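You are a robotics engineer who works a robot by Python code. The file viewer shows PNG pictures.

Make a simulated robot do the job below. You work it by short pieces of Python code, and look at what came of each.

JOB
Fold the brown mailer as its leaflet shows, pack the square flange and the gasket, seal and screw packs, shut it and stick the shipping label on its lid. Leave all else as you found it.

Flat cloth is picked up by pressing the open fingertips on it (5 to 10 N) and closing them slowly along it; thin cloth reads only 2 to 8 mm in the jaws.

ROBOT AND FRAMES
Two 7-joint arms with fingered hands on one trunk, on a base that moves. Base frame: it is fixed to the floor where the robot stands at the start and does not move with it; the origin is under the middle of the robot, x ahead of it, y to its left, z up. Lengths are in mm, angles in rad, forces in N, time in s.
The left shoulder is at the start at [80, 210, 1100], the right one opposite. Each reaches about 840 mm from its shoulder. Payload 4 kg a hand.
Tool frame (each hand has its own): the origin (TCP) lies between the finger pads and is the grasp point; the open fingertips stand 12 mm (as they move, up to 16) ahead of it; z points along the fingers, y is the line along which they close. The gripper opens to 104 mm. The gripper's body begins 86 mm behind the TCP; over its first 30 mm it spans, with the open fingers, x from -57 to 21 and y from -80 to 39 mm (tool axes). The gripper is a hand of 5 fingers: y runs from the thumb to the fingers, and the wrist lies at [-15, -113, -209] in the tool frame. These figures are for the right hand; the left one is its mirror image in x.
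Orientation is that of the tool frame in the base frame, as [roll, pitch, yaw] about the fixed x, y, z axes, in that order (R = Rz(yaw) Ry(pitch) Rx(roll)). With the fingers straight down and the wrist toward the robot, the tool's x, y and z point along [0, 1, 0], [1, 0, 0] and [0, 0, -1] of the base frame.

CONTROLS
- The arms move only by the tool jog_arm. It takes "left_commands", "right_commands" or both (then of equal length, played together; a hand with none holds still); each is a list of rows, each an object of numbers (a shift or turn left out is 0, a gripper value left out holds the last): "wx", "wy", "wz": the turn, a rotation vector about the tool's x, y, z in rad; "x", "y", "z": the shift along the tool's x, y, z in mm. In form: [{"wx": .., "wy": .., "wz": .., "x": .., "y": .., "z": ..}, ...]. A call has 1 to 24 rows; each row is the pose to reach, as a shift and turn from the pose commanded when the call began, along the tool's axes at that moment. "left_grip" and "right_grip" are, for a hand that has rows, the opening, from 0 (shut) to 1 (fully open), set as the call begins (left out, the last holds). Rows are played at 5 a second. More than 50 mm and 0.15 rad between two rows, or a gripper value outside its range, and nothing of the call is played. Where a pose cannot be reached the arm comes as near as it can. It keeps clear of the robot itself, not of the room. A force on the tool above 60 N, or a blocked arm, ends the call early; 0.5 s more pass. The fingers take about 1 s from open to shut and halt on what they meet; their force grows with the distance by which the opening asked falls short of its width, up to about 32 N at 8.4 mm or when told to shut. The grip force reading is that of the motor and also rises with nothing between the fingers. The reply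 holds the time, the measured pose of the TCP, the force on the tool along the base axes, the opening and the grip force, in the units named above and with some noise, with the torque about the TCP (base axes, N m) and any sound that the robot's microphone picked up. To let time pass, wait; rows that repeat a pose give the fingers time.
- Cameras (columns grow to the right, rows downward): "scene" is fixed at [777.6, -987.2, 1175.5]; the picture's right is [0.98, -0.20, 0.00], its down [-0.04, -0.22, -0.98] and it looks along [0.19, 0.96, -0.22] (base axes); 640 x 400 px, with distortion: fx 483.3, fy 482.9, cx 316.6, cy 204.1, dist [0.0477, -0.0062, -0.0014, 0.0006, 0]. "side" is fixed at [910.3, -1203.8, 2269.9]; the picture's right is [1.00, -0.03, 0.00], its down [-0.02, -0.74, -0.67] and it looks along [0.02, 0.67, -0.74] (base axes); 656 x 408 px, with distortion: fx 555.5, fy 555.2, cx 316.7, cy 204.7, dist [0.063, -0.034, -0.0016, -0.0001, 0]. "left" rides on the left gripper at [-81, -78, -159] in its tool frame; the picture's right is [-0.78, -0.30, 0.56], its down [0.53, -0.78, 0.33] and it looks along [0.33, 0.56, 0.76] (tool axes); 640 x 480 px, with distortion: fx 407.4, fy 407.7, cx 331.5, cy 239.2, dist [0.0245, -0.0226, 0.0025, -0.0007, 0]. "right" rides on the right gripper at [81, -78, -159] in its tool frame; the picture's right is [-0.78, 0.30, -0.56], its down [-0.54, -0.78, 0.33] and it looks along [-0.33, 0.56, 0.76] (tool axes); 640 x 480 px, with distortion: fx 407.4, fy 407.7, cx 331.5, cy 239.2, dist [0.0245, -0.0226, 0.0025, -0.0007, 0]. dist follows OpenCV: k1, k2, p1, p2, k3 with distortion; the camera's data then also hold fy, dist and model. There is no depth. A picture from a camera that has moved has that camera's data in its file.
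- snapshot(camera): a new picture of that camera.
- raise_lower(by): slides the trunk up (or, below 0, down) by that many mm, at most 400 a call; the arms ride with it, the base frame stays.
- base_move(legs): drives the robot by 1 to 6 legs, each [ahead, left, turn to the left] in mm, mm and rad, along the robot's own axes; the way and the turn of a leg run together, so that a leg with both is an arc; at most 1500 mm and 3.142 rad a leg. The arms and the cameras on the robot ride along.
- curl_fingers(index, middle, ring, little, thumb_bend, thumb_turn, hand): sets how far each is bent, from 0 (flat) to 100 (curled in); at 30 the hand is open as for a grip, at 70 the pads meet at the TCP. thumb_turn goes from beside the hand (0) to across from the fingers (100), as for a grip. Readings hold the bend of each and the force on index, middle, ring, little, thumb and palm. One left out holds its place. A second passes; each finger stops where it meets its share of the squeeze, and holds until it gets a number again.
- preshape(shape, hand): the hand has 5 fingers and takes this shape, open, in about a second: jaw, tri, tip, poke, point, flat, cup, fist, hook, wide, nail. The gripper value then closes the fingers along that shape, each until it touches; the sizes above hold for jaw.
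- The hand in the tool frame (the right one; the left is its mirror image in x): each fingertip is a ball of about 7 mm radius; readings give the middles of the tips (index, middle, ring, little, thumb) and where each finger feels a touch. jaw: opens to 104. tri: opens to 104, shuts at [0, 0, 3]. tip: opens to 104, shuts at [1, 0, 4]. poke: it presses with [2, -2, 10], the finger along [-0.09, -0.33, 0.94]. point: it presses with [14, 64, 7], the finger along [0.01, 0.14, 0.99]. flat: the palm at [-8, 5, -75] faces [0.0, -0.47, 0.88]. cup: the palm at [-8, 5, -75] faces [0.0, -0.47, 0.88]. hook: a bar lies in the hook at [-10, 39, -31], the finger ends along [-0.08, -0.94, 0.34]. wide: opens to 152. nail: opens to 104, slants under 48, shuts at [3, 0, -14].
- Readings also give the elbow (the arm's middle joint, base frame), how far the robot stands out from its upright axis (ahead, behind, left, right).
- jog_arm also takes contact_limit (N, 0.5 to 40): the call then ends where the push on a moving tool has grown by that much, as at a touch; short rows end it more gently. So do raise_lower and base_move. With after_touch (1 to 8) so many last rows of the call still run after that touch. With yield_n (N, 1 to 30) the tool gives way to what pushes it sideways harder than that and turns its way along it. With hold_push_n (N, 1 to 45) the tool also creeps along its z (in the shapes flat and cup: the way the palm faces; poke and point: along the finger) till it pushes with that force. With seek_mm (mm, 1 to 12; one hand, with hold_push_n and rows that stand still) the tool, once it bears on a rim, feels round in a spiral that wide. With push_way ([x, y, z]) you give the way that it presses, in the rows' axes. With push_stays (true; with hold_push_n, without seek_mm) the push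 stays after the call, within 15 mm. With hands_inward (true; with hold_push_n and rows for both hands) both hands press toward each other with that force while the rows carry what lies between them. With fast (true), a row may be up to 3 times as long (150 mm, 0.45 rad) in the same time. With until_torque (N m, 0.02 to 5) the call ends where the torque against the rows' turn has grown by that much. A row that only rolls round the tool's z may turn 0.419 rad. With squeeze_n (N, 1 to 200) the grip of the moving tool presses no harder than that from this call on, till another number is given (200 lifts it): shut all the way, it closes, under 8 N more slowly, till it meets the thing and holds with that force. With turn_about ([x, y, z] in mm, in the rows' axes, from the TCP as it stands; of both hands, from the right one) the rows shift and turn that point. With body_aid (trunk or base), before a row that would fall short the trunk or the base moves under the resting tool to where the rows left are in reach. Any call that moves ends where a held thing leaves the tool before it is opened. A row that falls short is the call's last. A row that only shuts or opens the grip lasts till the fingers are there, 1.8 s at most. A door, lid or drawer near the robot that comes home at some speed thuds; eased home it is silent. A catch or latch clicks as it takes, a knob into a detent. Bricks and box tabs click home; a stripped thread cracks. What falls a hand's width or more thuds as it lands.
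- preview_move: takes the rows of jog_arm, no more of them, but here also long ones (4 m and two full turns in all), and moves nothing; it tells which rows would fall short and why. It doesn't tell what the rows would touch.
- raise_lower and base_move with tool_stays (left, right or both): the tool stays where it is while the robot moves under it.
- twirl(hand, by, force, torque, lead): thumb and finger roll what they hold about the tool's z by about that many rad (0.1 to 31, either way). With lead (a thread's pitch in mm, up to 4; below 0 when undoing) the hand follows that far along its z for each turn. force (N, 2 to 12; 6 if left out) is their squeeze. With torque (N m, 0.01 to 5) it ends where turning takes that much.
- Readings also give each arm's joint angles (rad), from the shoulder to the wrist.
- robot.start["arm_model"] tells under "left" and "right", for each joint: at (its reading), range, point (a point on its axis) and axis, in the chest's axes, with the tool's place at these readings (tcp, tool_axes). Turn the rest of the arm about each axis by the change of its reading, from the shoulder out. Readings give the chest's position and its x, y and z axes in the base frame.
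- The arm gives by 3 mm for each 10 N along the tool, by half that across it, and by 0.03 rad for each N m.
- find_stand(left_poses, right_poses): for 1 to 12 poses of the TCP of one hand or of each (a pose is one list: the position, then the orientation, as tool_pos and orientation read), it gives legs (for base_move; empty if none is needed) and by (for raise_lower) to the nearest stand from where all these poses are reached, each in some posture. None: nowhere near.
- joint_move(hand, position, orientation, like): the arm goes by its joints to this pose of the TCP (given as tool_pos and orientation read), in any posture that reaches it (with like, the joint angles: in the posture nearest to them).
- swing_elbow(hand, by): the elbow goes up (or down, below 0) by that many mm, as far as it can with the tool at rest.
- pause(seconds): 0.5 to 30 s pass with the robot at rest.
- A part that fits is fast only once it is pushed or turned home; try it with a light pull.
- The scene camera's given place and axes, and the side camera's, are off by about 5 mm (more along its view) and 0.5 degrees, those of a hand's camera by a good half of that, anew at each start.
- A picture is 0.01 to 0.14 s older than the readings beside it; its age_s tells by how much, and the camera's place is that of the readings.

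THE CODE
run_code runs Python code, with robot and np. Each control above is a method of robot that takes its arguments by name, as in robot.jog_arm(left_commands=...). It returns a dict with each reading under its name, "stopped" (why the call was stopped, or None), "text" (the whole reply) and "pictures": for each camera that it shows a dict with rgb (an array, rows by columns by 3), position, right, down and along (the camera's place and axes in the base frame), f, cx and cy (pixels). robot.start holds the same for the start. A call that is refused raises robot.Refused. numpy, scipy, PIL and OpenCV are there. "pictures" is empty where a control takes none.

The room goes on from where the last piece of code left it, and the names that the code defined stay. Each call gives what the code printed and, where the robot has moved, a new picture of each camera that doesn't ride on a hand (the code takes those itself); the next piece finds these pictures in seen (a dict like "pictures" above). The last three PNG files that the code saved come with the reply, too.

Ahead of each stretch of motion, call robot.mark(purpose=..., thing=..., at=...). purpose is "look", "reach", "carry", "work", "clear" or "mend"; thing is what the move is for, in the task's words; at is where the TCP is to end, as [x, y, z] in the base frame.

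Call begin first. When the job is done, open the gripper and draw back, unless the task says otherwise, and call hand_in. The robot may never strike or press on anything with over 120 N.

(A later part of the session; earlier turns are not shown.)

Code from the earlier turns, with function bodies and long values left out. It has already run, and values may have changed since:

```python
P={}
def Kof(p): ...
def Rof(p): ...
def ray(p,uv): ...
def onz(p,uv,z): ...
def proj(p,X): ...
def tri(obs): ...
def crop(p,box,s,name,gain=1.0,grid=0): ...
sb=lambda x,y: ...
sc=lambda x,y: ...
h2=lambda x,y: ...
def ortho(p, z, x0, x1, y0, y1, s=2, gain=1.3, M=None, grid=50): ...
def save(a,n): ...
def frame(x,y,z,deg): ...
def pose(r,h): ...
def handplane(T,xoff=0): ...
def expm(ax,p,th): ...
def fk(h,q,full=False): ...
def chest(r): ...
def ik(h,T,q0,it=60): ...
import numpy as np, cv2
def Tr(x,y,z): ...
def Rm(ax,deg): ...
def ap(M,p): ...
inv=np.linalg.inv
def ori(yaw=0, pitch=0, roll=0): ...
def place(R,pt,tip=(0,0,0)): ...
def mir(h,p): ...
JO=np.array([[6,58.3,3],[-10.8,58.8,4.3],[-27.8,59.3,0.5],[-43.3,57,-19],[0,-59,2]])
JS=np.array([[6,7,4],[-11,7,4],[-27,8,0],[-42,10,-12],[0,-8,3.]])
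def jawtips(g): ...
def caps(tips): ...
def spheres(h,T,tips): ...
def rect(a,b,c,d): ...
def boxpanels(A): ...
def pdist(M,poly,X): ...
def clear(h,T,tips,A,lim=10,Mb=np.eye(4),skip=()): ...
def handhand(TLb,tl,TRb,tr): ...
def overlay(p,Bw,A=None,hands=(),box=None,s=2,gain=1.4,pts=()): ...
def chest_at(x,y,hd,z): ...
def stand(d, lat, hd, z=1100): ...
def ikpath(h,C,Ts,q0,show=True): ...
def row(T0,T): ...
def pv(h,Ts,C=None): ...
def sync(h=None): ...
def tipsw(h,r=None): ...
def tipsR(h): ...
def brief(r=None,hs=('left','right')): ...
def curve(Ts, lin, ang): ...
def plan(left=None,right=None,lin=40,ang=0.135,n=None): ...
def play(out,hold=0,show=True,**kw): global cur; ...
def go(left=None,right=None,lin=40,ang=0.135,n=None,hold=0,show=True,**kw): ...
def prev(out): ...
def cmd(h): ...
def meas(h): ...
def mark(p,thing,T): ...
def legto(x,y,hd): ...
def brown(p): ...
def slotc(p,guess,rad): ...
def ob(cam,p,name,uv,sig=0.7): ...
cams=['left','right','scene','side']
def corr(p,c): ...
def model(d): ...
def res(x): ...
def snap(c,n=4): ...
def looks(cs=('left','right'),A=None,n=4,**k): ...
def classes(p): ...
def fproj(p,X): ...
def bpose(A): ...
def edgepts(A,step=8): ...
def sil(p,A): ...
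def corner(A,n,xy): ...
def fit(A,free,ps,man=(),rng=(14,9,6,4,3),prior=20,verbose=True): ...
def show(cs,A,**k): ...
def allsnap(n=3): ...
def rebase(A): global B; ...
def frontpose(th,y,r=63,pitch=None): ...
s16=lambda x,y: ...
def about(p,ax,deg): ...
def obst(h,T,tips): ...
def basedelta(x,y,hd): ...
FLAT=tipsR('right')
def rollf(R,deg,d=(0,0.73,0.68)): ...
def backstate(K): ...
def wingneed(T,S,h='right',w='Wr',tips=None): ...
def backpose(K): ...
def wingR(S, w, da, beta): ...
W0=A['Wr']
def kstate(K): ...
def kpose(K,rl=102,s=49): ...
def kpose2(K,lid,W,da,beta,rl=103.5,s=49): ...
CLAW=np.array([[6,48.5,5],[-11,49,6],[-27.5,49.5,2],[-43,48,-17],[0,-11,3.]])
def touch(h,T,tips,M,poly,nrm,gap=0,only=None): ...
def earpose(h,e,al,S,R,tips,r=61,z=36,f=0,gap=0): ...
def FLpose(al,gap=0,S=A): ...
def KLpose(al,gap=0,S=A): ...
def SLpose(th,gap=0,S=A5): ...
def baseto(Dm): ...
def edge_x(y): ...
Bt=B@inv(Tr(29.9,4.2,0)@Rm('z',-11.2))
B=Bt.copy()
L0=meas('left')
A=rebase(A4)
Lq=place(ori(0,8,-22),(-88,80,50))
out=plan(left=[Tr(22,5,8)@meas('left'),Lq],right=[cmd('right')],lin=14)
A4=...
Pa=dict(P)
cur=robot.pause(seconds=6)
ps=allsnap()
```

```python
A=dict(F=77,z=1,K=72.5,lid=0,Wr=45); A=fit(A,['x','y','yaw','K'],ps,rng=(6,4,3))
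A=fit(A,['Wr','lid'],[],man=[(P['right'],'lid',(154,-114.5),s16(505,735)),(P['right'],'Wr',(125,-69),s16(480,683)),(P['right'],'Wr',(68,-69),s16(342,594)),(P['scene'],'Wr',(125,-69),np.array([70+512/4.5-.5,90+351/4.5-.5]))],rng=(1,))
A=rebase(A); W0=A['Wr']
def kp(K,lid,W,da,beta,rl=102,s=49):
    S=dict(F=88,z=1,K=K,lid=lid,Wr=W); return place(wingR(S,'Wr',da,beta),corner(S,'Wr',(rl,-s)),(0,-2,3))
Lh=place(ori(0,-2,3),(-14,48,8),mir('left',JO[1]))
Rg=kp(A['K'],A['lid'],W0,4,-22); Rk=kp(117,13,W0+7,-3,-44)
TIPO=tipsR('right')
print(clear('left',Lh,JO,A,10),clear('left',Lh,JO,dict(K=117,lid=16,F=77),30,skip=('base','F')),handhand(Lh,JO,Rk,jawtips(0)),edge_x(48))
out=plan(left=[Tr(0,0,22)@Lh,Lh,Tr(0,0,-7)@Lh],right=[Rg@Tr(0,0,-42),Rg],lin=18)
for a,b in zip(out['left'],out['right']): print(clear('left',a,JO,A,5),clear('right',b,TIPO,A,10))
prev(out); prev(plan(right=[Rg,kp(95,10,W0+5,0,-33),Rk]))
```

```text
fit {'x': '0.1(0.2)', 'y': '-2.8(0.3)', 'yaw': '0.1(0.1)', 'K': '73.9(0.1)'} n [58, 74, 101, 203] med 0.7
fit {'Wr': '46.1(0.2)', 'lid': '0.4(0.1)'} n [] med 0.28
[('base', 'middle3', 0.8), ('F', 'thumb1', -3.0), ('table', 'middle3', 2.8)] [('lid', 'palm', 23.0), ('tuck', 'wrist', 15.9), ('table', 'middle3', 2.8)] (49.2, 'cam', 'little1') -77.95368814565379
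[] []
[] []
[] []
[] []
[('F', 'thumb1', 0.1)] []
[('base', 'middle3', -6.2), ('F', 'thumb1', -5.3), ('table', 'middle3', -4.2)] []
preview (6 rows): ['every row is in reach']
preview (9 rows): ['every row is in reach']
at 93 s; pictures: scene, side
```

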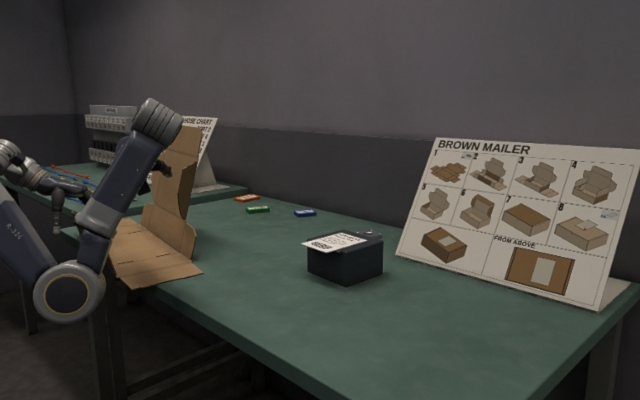

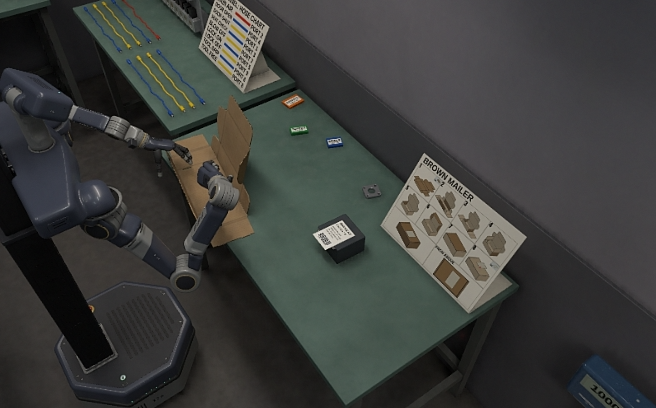

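```python
sync(); Lh=place(ori(0,-2,3),(-22,48,8),mir('left',JO[1]))
mark('mend','brown mailer',Rg)
go(left=[Tr(0,0,22)@Lh,Lh,Tr(0,0,-6)@Lh],right=[Rg@Tr(0,0,-42),Rg],lin=18,show=False)
play({'right':[Rg]},right_grip=0.0)
if cur['right_finger forces'][0]>10 and cur['left_force'][2]>8:
    mark('work','brown mailer',Rk)
    go(right=[kp(85,6,W0+3,2,-27),kp(100,12,W0+6,0,-35),Rk],lin=22,ang=0.1,hold=2)
    ps=allsnap(2); A4=fit(dict(F=77,z=1,K=116,lid=13,Wr=W0+6),['x','y','yaw','K','lid'],ps,rng=(9,6,4,3))
    for i in range(4):
        cur=robot.pause(seconds=2.5); print(cur['time_s'],B[:3,:3].T@np.array(cur['right_force']))
    ps=allsnap(2); A4=fit(A4,['x','y','yaw','K','lid'],ps,rng=(6,4,3)); show(['scene','right'],A4)
```

```text
t 97.6 stopped: None []
  left tcp [-81.3  34.8  13.2] ypr [ 0.4 -0.8  3.1] cmd-meas [ 0.7  2.2 -5.4] F [-2.5 -1.2 10.4] w 103.3 ff [0.0, 10.0, 0.0, 0.0, 0.0, 0.0]
    tips [[-23.9, 29.7, 9.3], [-22.3, 46.7, 8.9], [-21.9, 63.4, 14.4], [-26.8, 75.9, 31.4], [-139.8, 35.0, 11.2]] elbow [-228.  336.  230.] q [0.58, 1.33, -1.76, 2.12, 0.63, -1.49, 1.43]
  right tcp [  93.  -148.9  183.9] ypr [128.6  10.  -56. ] cmd-meas [-1.6  0.2 -0.2] F [-0.9  0.9 -0.2] w 0.0 ff [11.1, 0.0, 0.0, 0.1, 10.6, 0.0]
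    tips [[93.0, -144.3, 180.0], [71.6, -178.9, 216.8], [77.1, -182.0, 234.4], [79.1, -183.8, 246.9], [100.5, -155.3, 179.4]] elbow [-163. -380.   78.] q [0.6, 0.83, -0.37, 1.54, 1.56, -1.66, -1.88]
  note: ["right joints allow a turn about the tool's z of: [3.491, -2.094]"]
t 99.9 stopped: None []
  left tcp [-80.7  36.3  13.1] ypr [ 0.3 -0.9  2.9] cmd-meas [ 0.1  0.7 -5.3] F [-2.3 -0.3  9.4] w 103.0 ff [0.1, 9.1, 0.0, 0.0, 0.0, 0.0]
    tips [[-23.4, 31.1, 9.1], [-21.9, 48.3, 10.3], [-21.3, 64.8, 14.1], [-26.2, 77.4, 31.1], [-139.3, 36.5, 11.2]] elbow [-226.  336.  230.] q [0.58, 1.33, -1.77, 2.12, 0.63, -1.48, 1.42]
  right tcp [ -55.3 -143.7  120.6] ypr [121.9 -24.3 -79.5] cmd-meas [ 0.6 -0.   0.6] F [-2.2 -1.3  3.9] w 0.0 ff [18.7, 0.1, 0.0, 0.0, 19.7, 0.1]
    tips [[-53.1, -141.8, 117.4], [-106.9, -168.4, 139.0], [-111.5, -166.9, 155.4], [-115.4, -163.9, 167.9], [-48.5, -149.6, 123.4]] elbow [-389. -271.    0.] q [0.84, -0.07, -0.48, 2.37, 1.08, -1.66, -2.63]
  note: ["right joints allow a turn about the tool's z of: [1.047, -1.92]"]
fit {'x': '-0.6(0.1)', 'y': '2.5(0.5)', 'yaw': '-0.0(0.1)', 'K': '114.0(0.2)', 'lid': '16.1(0.4)'} n [35, 103, 185, 191] med 0.57
102.4 [-2.6 -0.4  4.3]
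104.9 [-2.2 -0.5  3.3]
107.4 [-1.3  0.   4.6]
109.9 [-1.9 -0.8  3.7]
fit {'x': '-0.5(0.1)', 'y': '2.5(0.5)', 'yaw': '0.0(0.1)', 'K': '114.6(0.2)', 'lid': '15.7(0.4)'} n [39, 102, 193, 190] med 0.58
at 110 s; pictures: scene, side, a.png, b.png
```

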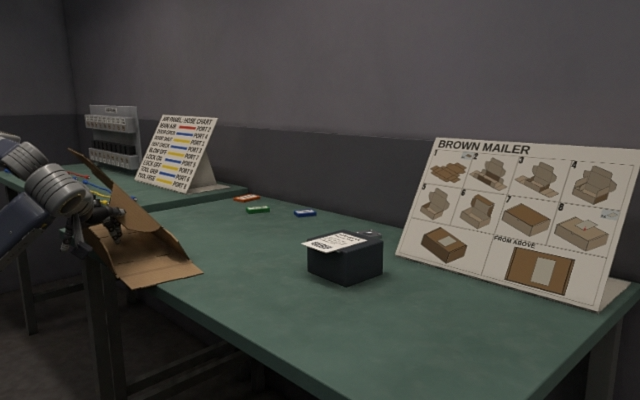

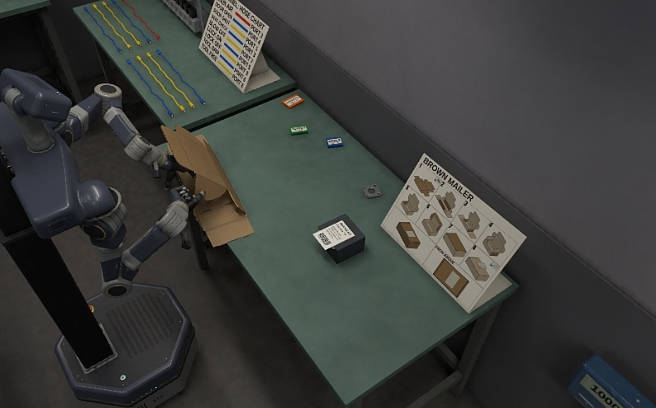

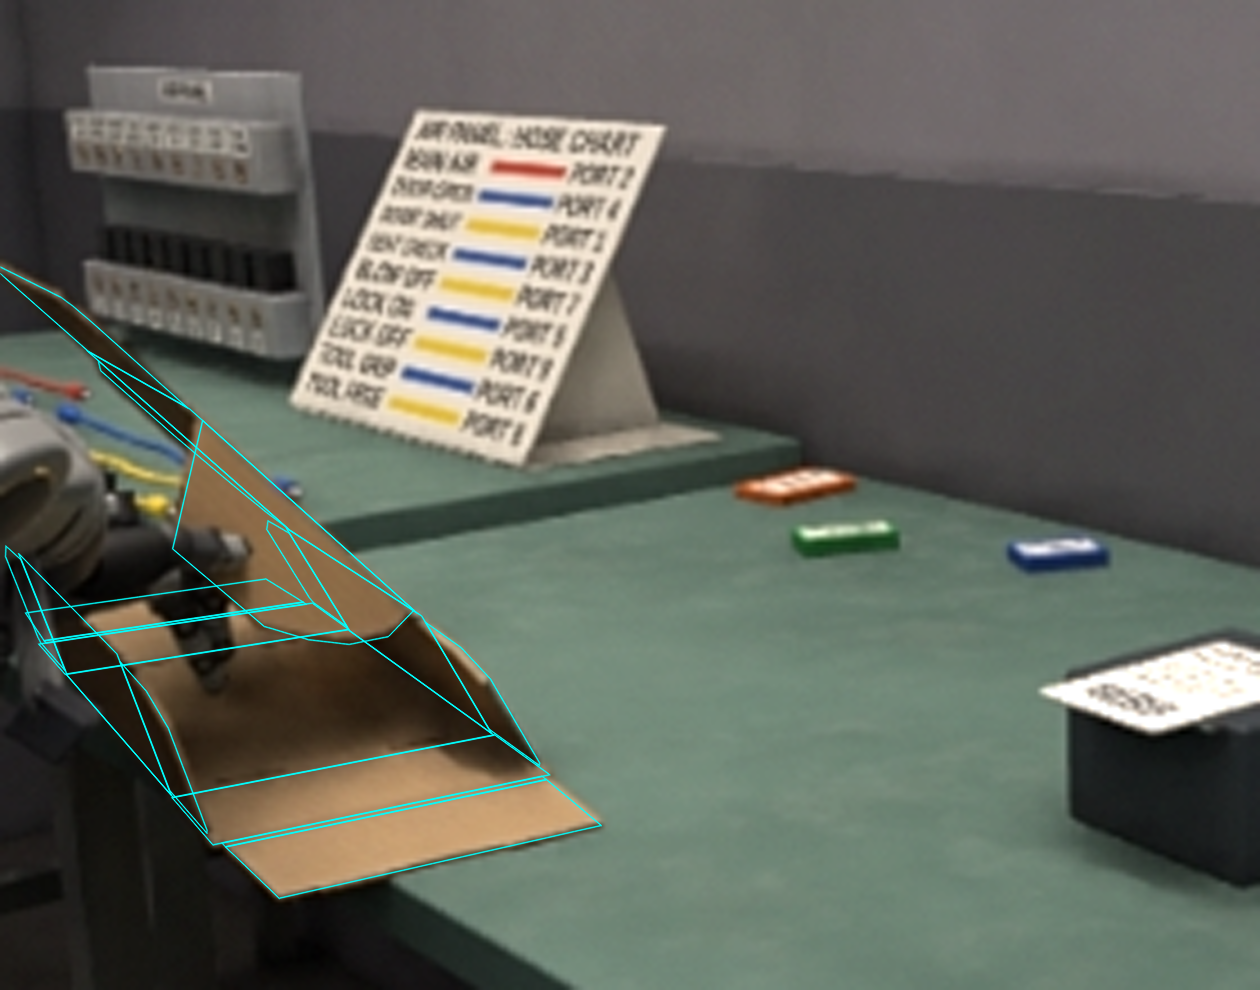

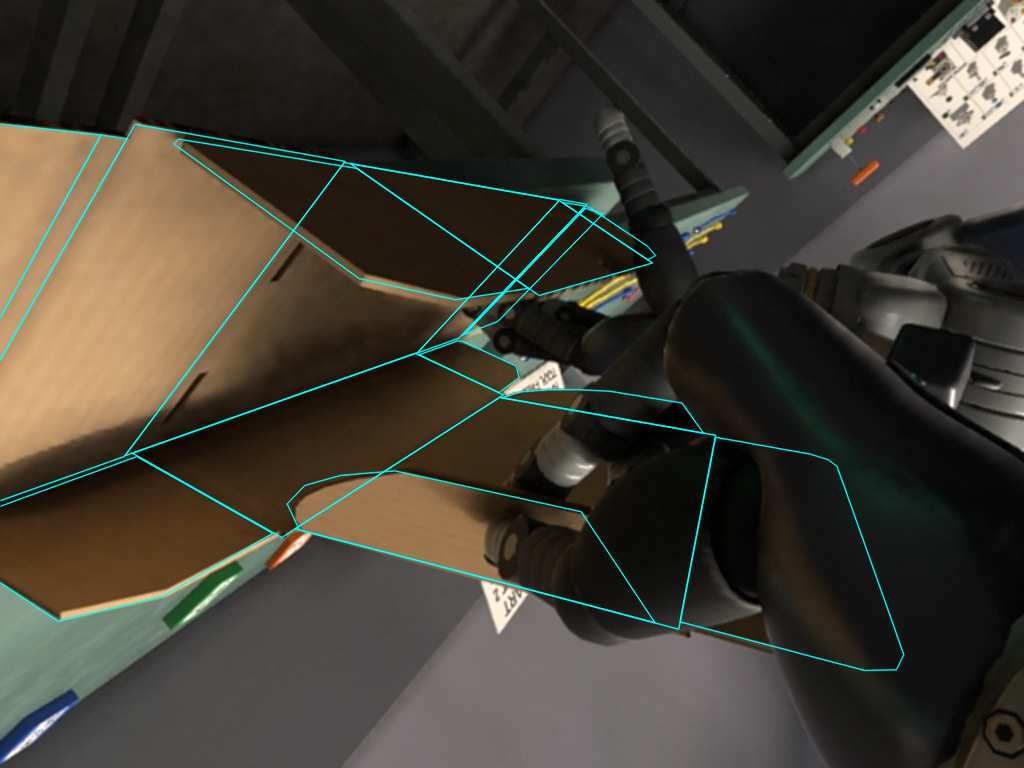

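```python
A=rebase(A4)
Mw=boxpanels(dict(K=114.6,lid=15.7,Wr=W0+8))['Wr'][0]; pc=ap(meas('right'),tipsR('right')[[0,4]].mean(0)); print(ap(inv(Mw),pc))
rl,s_=ap(inv(Mw),pc)[:2]*[1,-1]
go(right=[kp(117,15,W0+7,-3,-44,rl+1.5,s_),kp(102,9,W0+4,0,-36,rl+1,s_),kp(87,1,W0+1,2,-28,rl+1,s_)],lin=18,ang=0.09,hold=3)
ps=allsnap(2); A4=fit(dict(F=77,z=1,K=87,lid=1,Wr=W0),['x','y','yaw','K','lid'],ps,rng=(9,6,4,3)); show(['scene','right'],A4)
```

```text
[101.7 -51.9  -2.6]
t 112.2 stopped: None []
  left tcp [-80.4  33.9  12.5] ypr [ 0.2 -0.7  3. ] cmd-meas [ 0.3  0.7 -4.7] F [-2.6 -1.   9.9] w 103.5 ff [0.0, 10.0, 0.0, 0.0, 0.1, 0.1]
    tips [[-23.1, 28.6, 8.7], [-20.9, 45.1, 8.7], [-21.0, 62.3, 13.8], [-26.3, 75.2, 32.7], [-139.0, 34.2, 10.4]] elbow [-224.  338.  230.] q [0.58, 1.33, -1.77, 2.12, 0.63, -1.48, 1.43]
  right tcp [  47.9 -149.8  182.2] ypr [130.8   1.3 -60.5] cmd-meas [-2.1 -0.2  0.2] F [ 0.2  1.8 -0.1] w 0.0 ff [18.9, 0.0, 0.0, 0.0, 18.7, 0.0]
    tips [[48.1, -147.2, 178.8], [13.8, -182.8, 219.0], [16.6, -183.6, 235.7], [19.4, -183.5, 248.9], [55.9, -155.8, 179.2]] elbow [-191. -388.   62.] q [0.68, 0.72, -0.43, 1.78, 1.52, -1.67, -1.92]
  note: ["right joints allow a turn about the tool's z of: [3.665, -2.618]"]
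fit {'x': '0.3(0.2)', 'y': '1.0(0.5)', 'yaw': '0.1(0.1)', 'K': '86.2(0.3)', 'lid': '0.9(0.4)'} n [45, 78, 108, 156] med 0.8
at 112 s; pictures: scene, side, a.png, b.png
```

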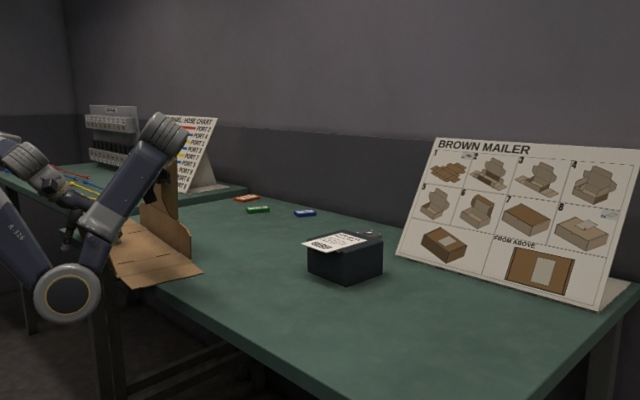

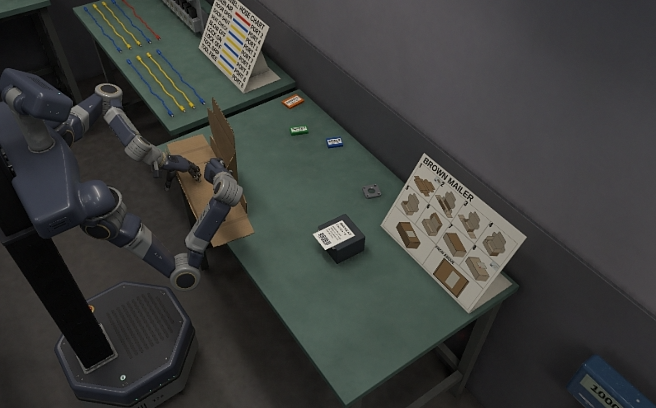

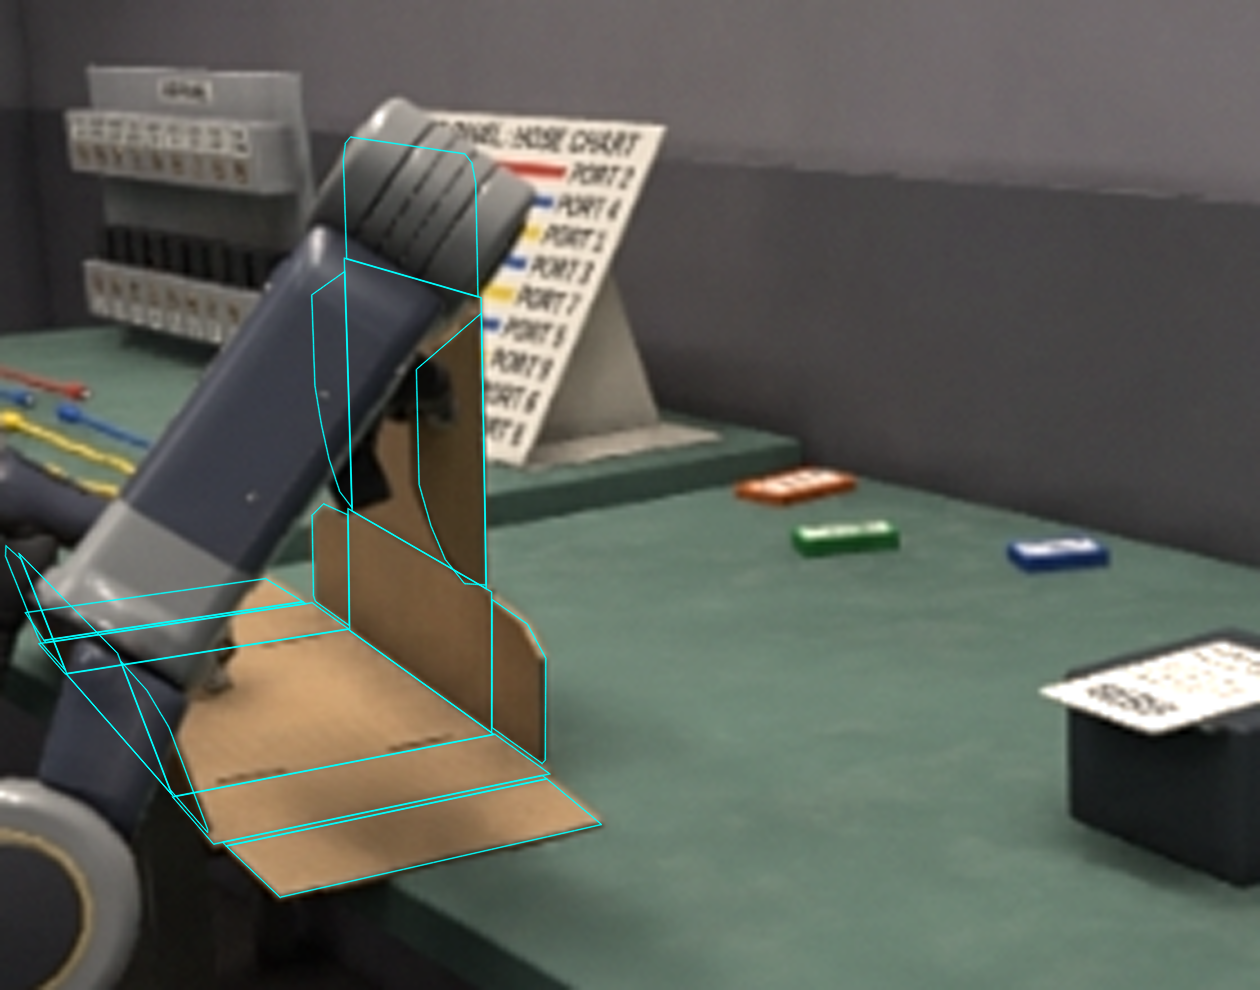

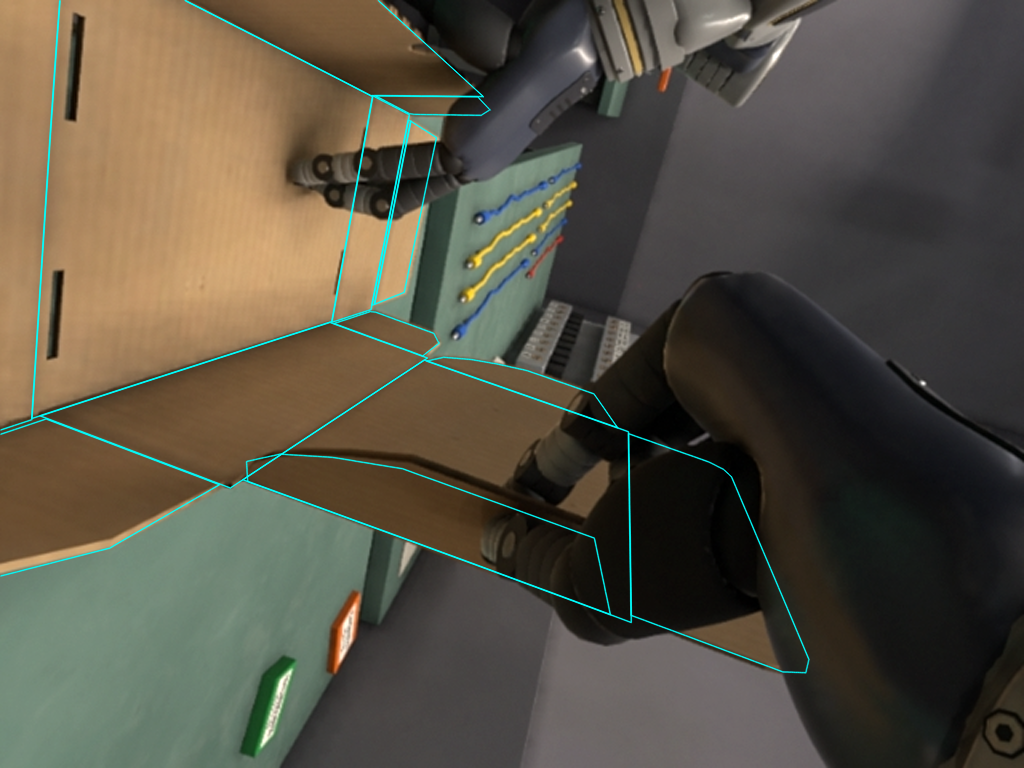

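```python
A=rebase(A4)
mark('clear','brown mailer',cmd('right')@Tr(0,0,-60))
play({'right':[cmd('right')]},right_grip=0.35,show=False); print(cur['right_grip_width'],cur['right_finger forces'],cur['time_s'])
ps=allsnap(2); A4=fit(A,['K','lid'],ps,rng=(12,9,6,4,3))
go(right=[cmd('right')@Tr(0,0,-60)],lin=25)
ps=allsnap(2); A4=fit(A4,['x','y','yaw','K','lid'],ps,rng=(12,9,6,4,3)); show(['scene','right'],A4)
```

```text
35.0 [0.0, 0.0, 0.1, 0.1, 0.0, 0.0] 114.5
fit {'K': '85.7(0.2)', 'lid': '1.7(0.3)'} n [43, 80, 101, 144] med 0.74
t 115.7 stopped: None []
  left tcp [-80.8  33.   12.6] ypr [ 0.4 -0.7  3. ] cmd-meas [ 0.4  0.6 -4.8] F [-2.8  0.4  9.3] w 103.6 ff [0.0, 10.3, 0.0, 0.0, 0.0, 0.1]
    tips [[-23.4, 27.8, 8.8], [-21.4, 44.4, 8.7], [-21.4, 61.5, 13.8], [-26.8, 74.4, 32.7], [-139.4, 33.2, 10.6]] elbow [-224.  337.  230.] q [0.58, 1.33, -1.77, 2.12, 0.63, -1.48, 1.43]
  right tcp [   8.6 -186.1  211.5] ypr [130.5   1.2 -60.6] cmd-meas [-2.4  0.4  0.4] F [ 1.2 -0.4  0.6] w 35.0 ff [0.0, 0.0, 0.1, 0.1, 0.0, 0.0]
    tips [[-5.2, -164.4, 210.7], [-16.6, -214.0, 241.6], [-12.7, -214.9, 260.0], [-12.0, -216.7, 273.7], [27.5, -204.4, 208.4]] elbow [-199. -405.   66.] q [0.77, 0.74, -0.35, 1.9, 1.64, -1.79, -1.81]
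  note: ["right joints allow a turn about the tool's z of: [3.316, -2.443]"]
fit {'x': '0.6(0.3)', 'y': '-0.6(0.5)', 'yaw': '-0.1(0.1)', 'K': '85.7(0.3)', 'lid': '2.0(0.4)'} n [41, 83, 99, 172] med 0.91
at 116 s; pictures: scene, side, a.png, b.png
```

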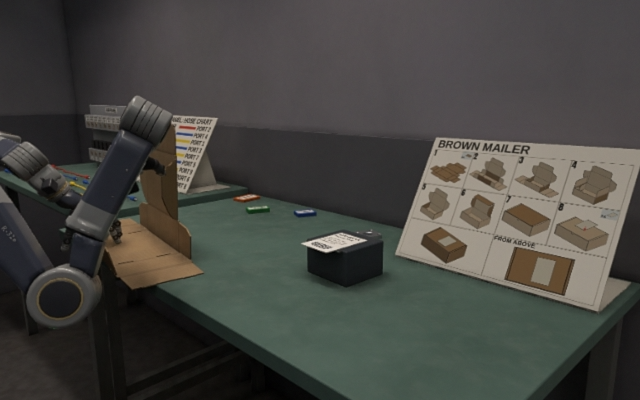

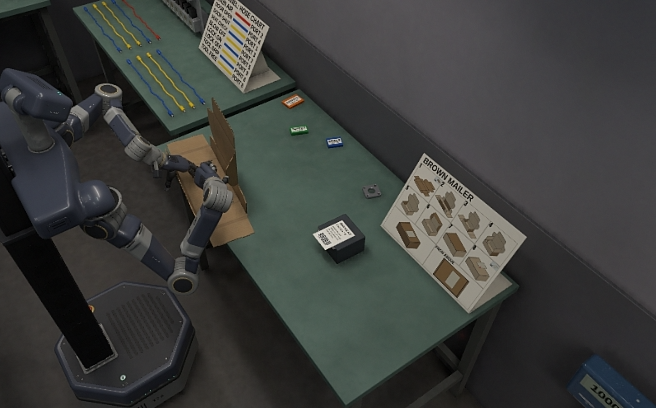

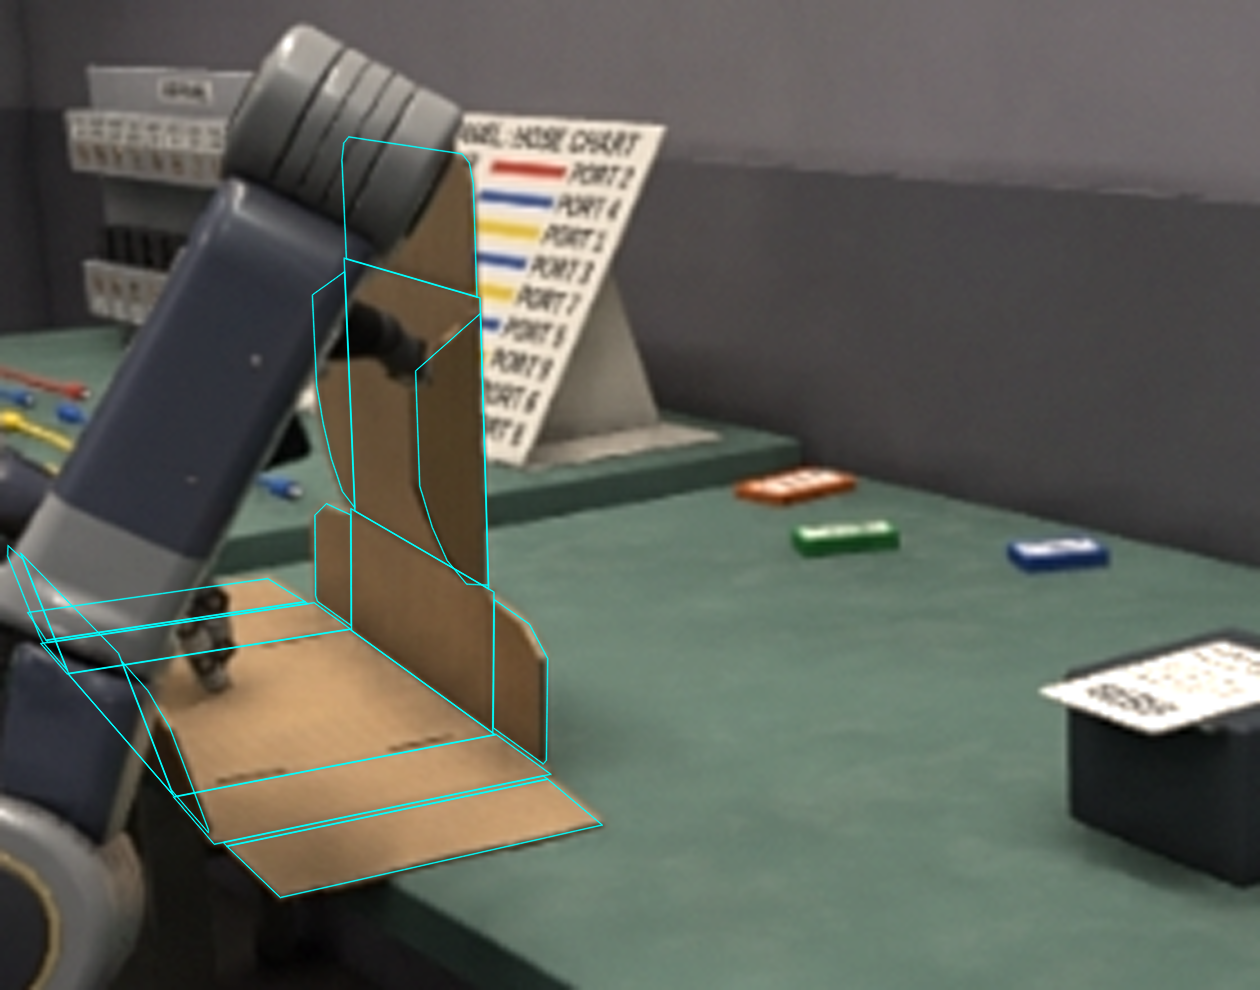

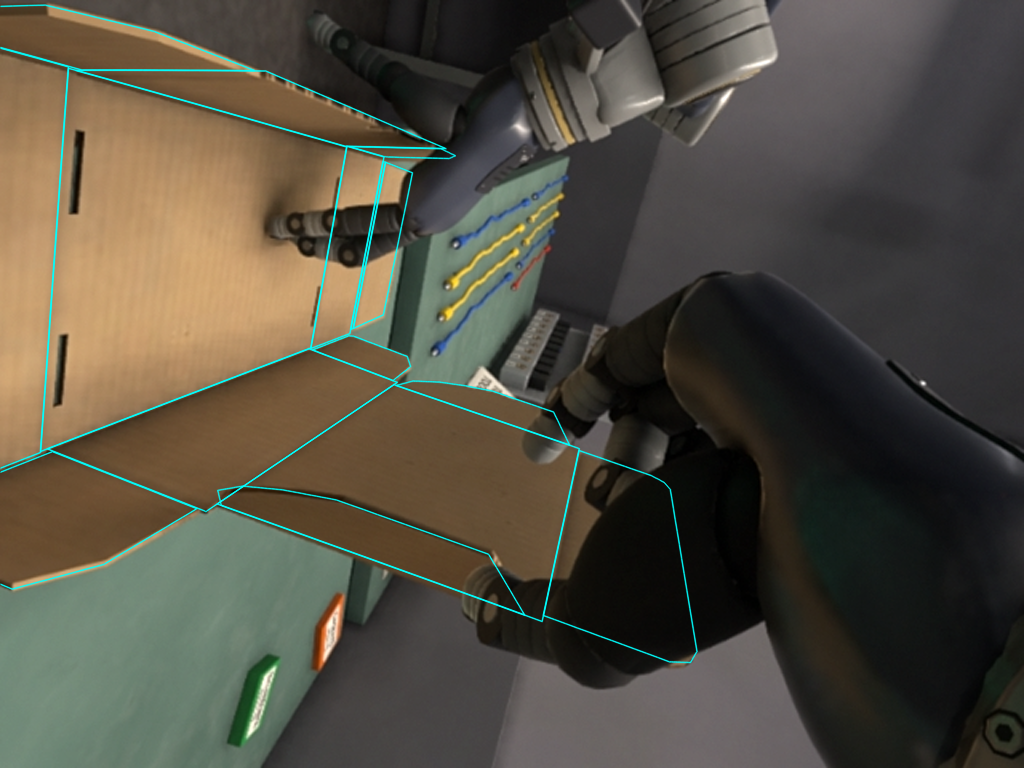

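```python
import inspect
A=rebase(A4)
print(A); print(B.round(3))
brief()
allsnap(3)
show(['scene','side','left'],A)
print(JO,JS,CLAW,FLAT)
print(cur.keys())
```

```text
{'F': 77, 'z': 1, 'K': np.float64(85.73026504484119), 'lid': np.float64(1.971900846293748), 'Wr': np.float64(46.14583823086176)}
[[  0.9  -0.4   0.  550.9]
 [  0.4   0.9   0.  242.8]
 [  0.    0.    1.  801.5]
 [  0.    0.    0.    1. ]]
t 115.7 stopped: None []
  left tcp [-81.5  33.4  12.6] ypr [ 0.5 -0.7  3. ] cmd-meas [ 0.4  0.6 -4.8] F [-2.8  0.4  9.3] w 103.6 ff [0.0, 10.3, 0.0, 0.0, 0.0, 0.1]
    tips [[-24.1, 28.4, 8.8], [-22.1, 44.9, 8.7], [-22.2, 62.1, 13.8], [-27.5, 74.9, 32.7], [-140.1, 33.5, 10.6]] elbow [-225.  337.  230.] q [0.58, 1.33, -1.77, 2.12, 0.63, -1.48, 1.43]
  right tcp [   8.4 -185.5  211.5] ypr [130.7   1.2 -60.6] cmd-meas [-2.4  0.4  0.4] F [ 1.2 -0.4  0.6] w 35.0 ff [0.0, 0.0, 0.1, 0.1, 0.0, 0.0]
    tips [[-5.5, -163.8, 210.7], [-16.7, -213.5, 241.6], [-12.9, -214.3, 260.0], [-12.2, -216.1, 273.7], [27.3, -203.7, 208.4]] elbow [-199. -405.   66.] q [0.77, 0.74, -0.35, 1.9, 1.64, -1.79, -1.81]
  note: ["right joints allow a turn about the tool's z of: [3.316, -2.443]"]
[[  6.   58.3   3. ]
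 [-10.8  58.8   4.3]
 [-27.8  59.3   0.5]
 [-43.3  57.  -19. ]
 [  0.  -59.    2. ]] [[  6.   7.   4.]
 [-11.   7.   4.]
 [-27.   8.   0.]
 [-42.  10. -12.]
 [  0.  -8.   3.]] [[  6.   48.5   5. ]
 [-11.   49.    6. ]
 [-27.5  49.5   2. ]
 [-43.   48.  -17. ]
 [  0.  -11.    3. ]] [[ 10.5  94.8 -22.9]
 [ -8.9 103.3 -14.8]
 [-32.8  97.6 -24. ]
 [-54.9  74.6 -36.3]
 [ 39.3  56.8 -46.9]]
dict_keys(['stopped', 'text', 'time_s', 'left_tool_pos', 'left_orientation', 'left_force', 'left_torque', 'left_grip_width', 'left_grip_force', 'left_shape', 'left_bend', 'left_finger forces', 'left_fingertips', 'left_touch', 'left_joint angles', 'left_elbow', 'right_tool_pos', 'right_orientation', 'right_force', 'right_torque', 'right_grip_width', 'right_grip_force', 'right_shape', 'right_bend', 'right_finger forces', 'right_fingertips', 'right_joint angles', 'right_elbow', "right joints allow a turn about the tool's z of", 'trunk travel left (down, up)', 'robot x, y, heading', 'stands out', 'chest position', 'chest axes', 'pictures'])
at 116 s; pictures: a.png, b.png, c.png
```

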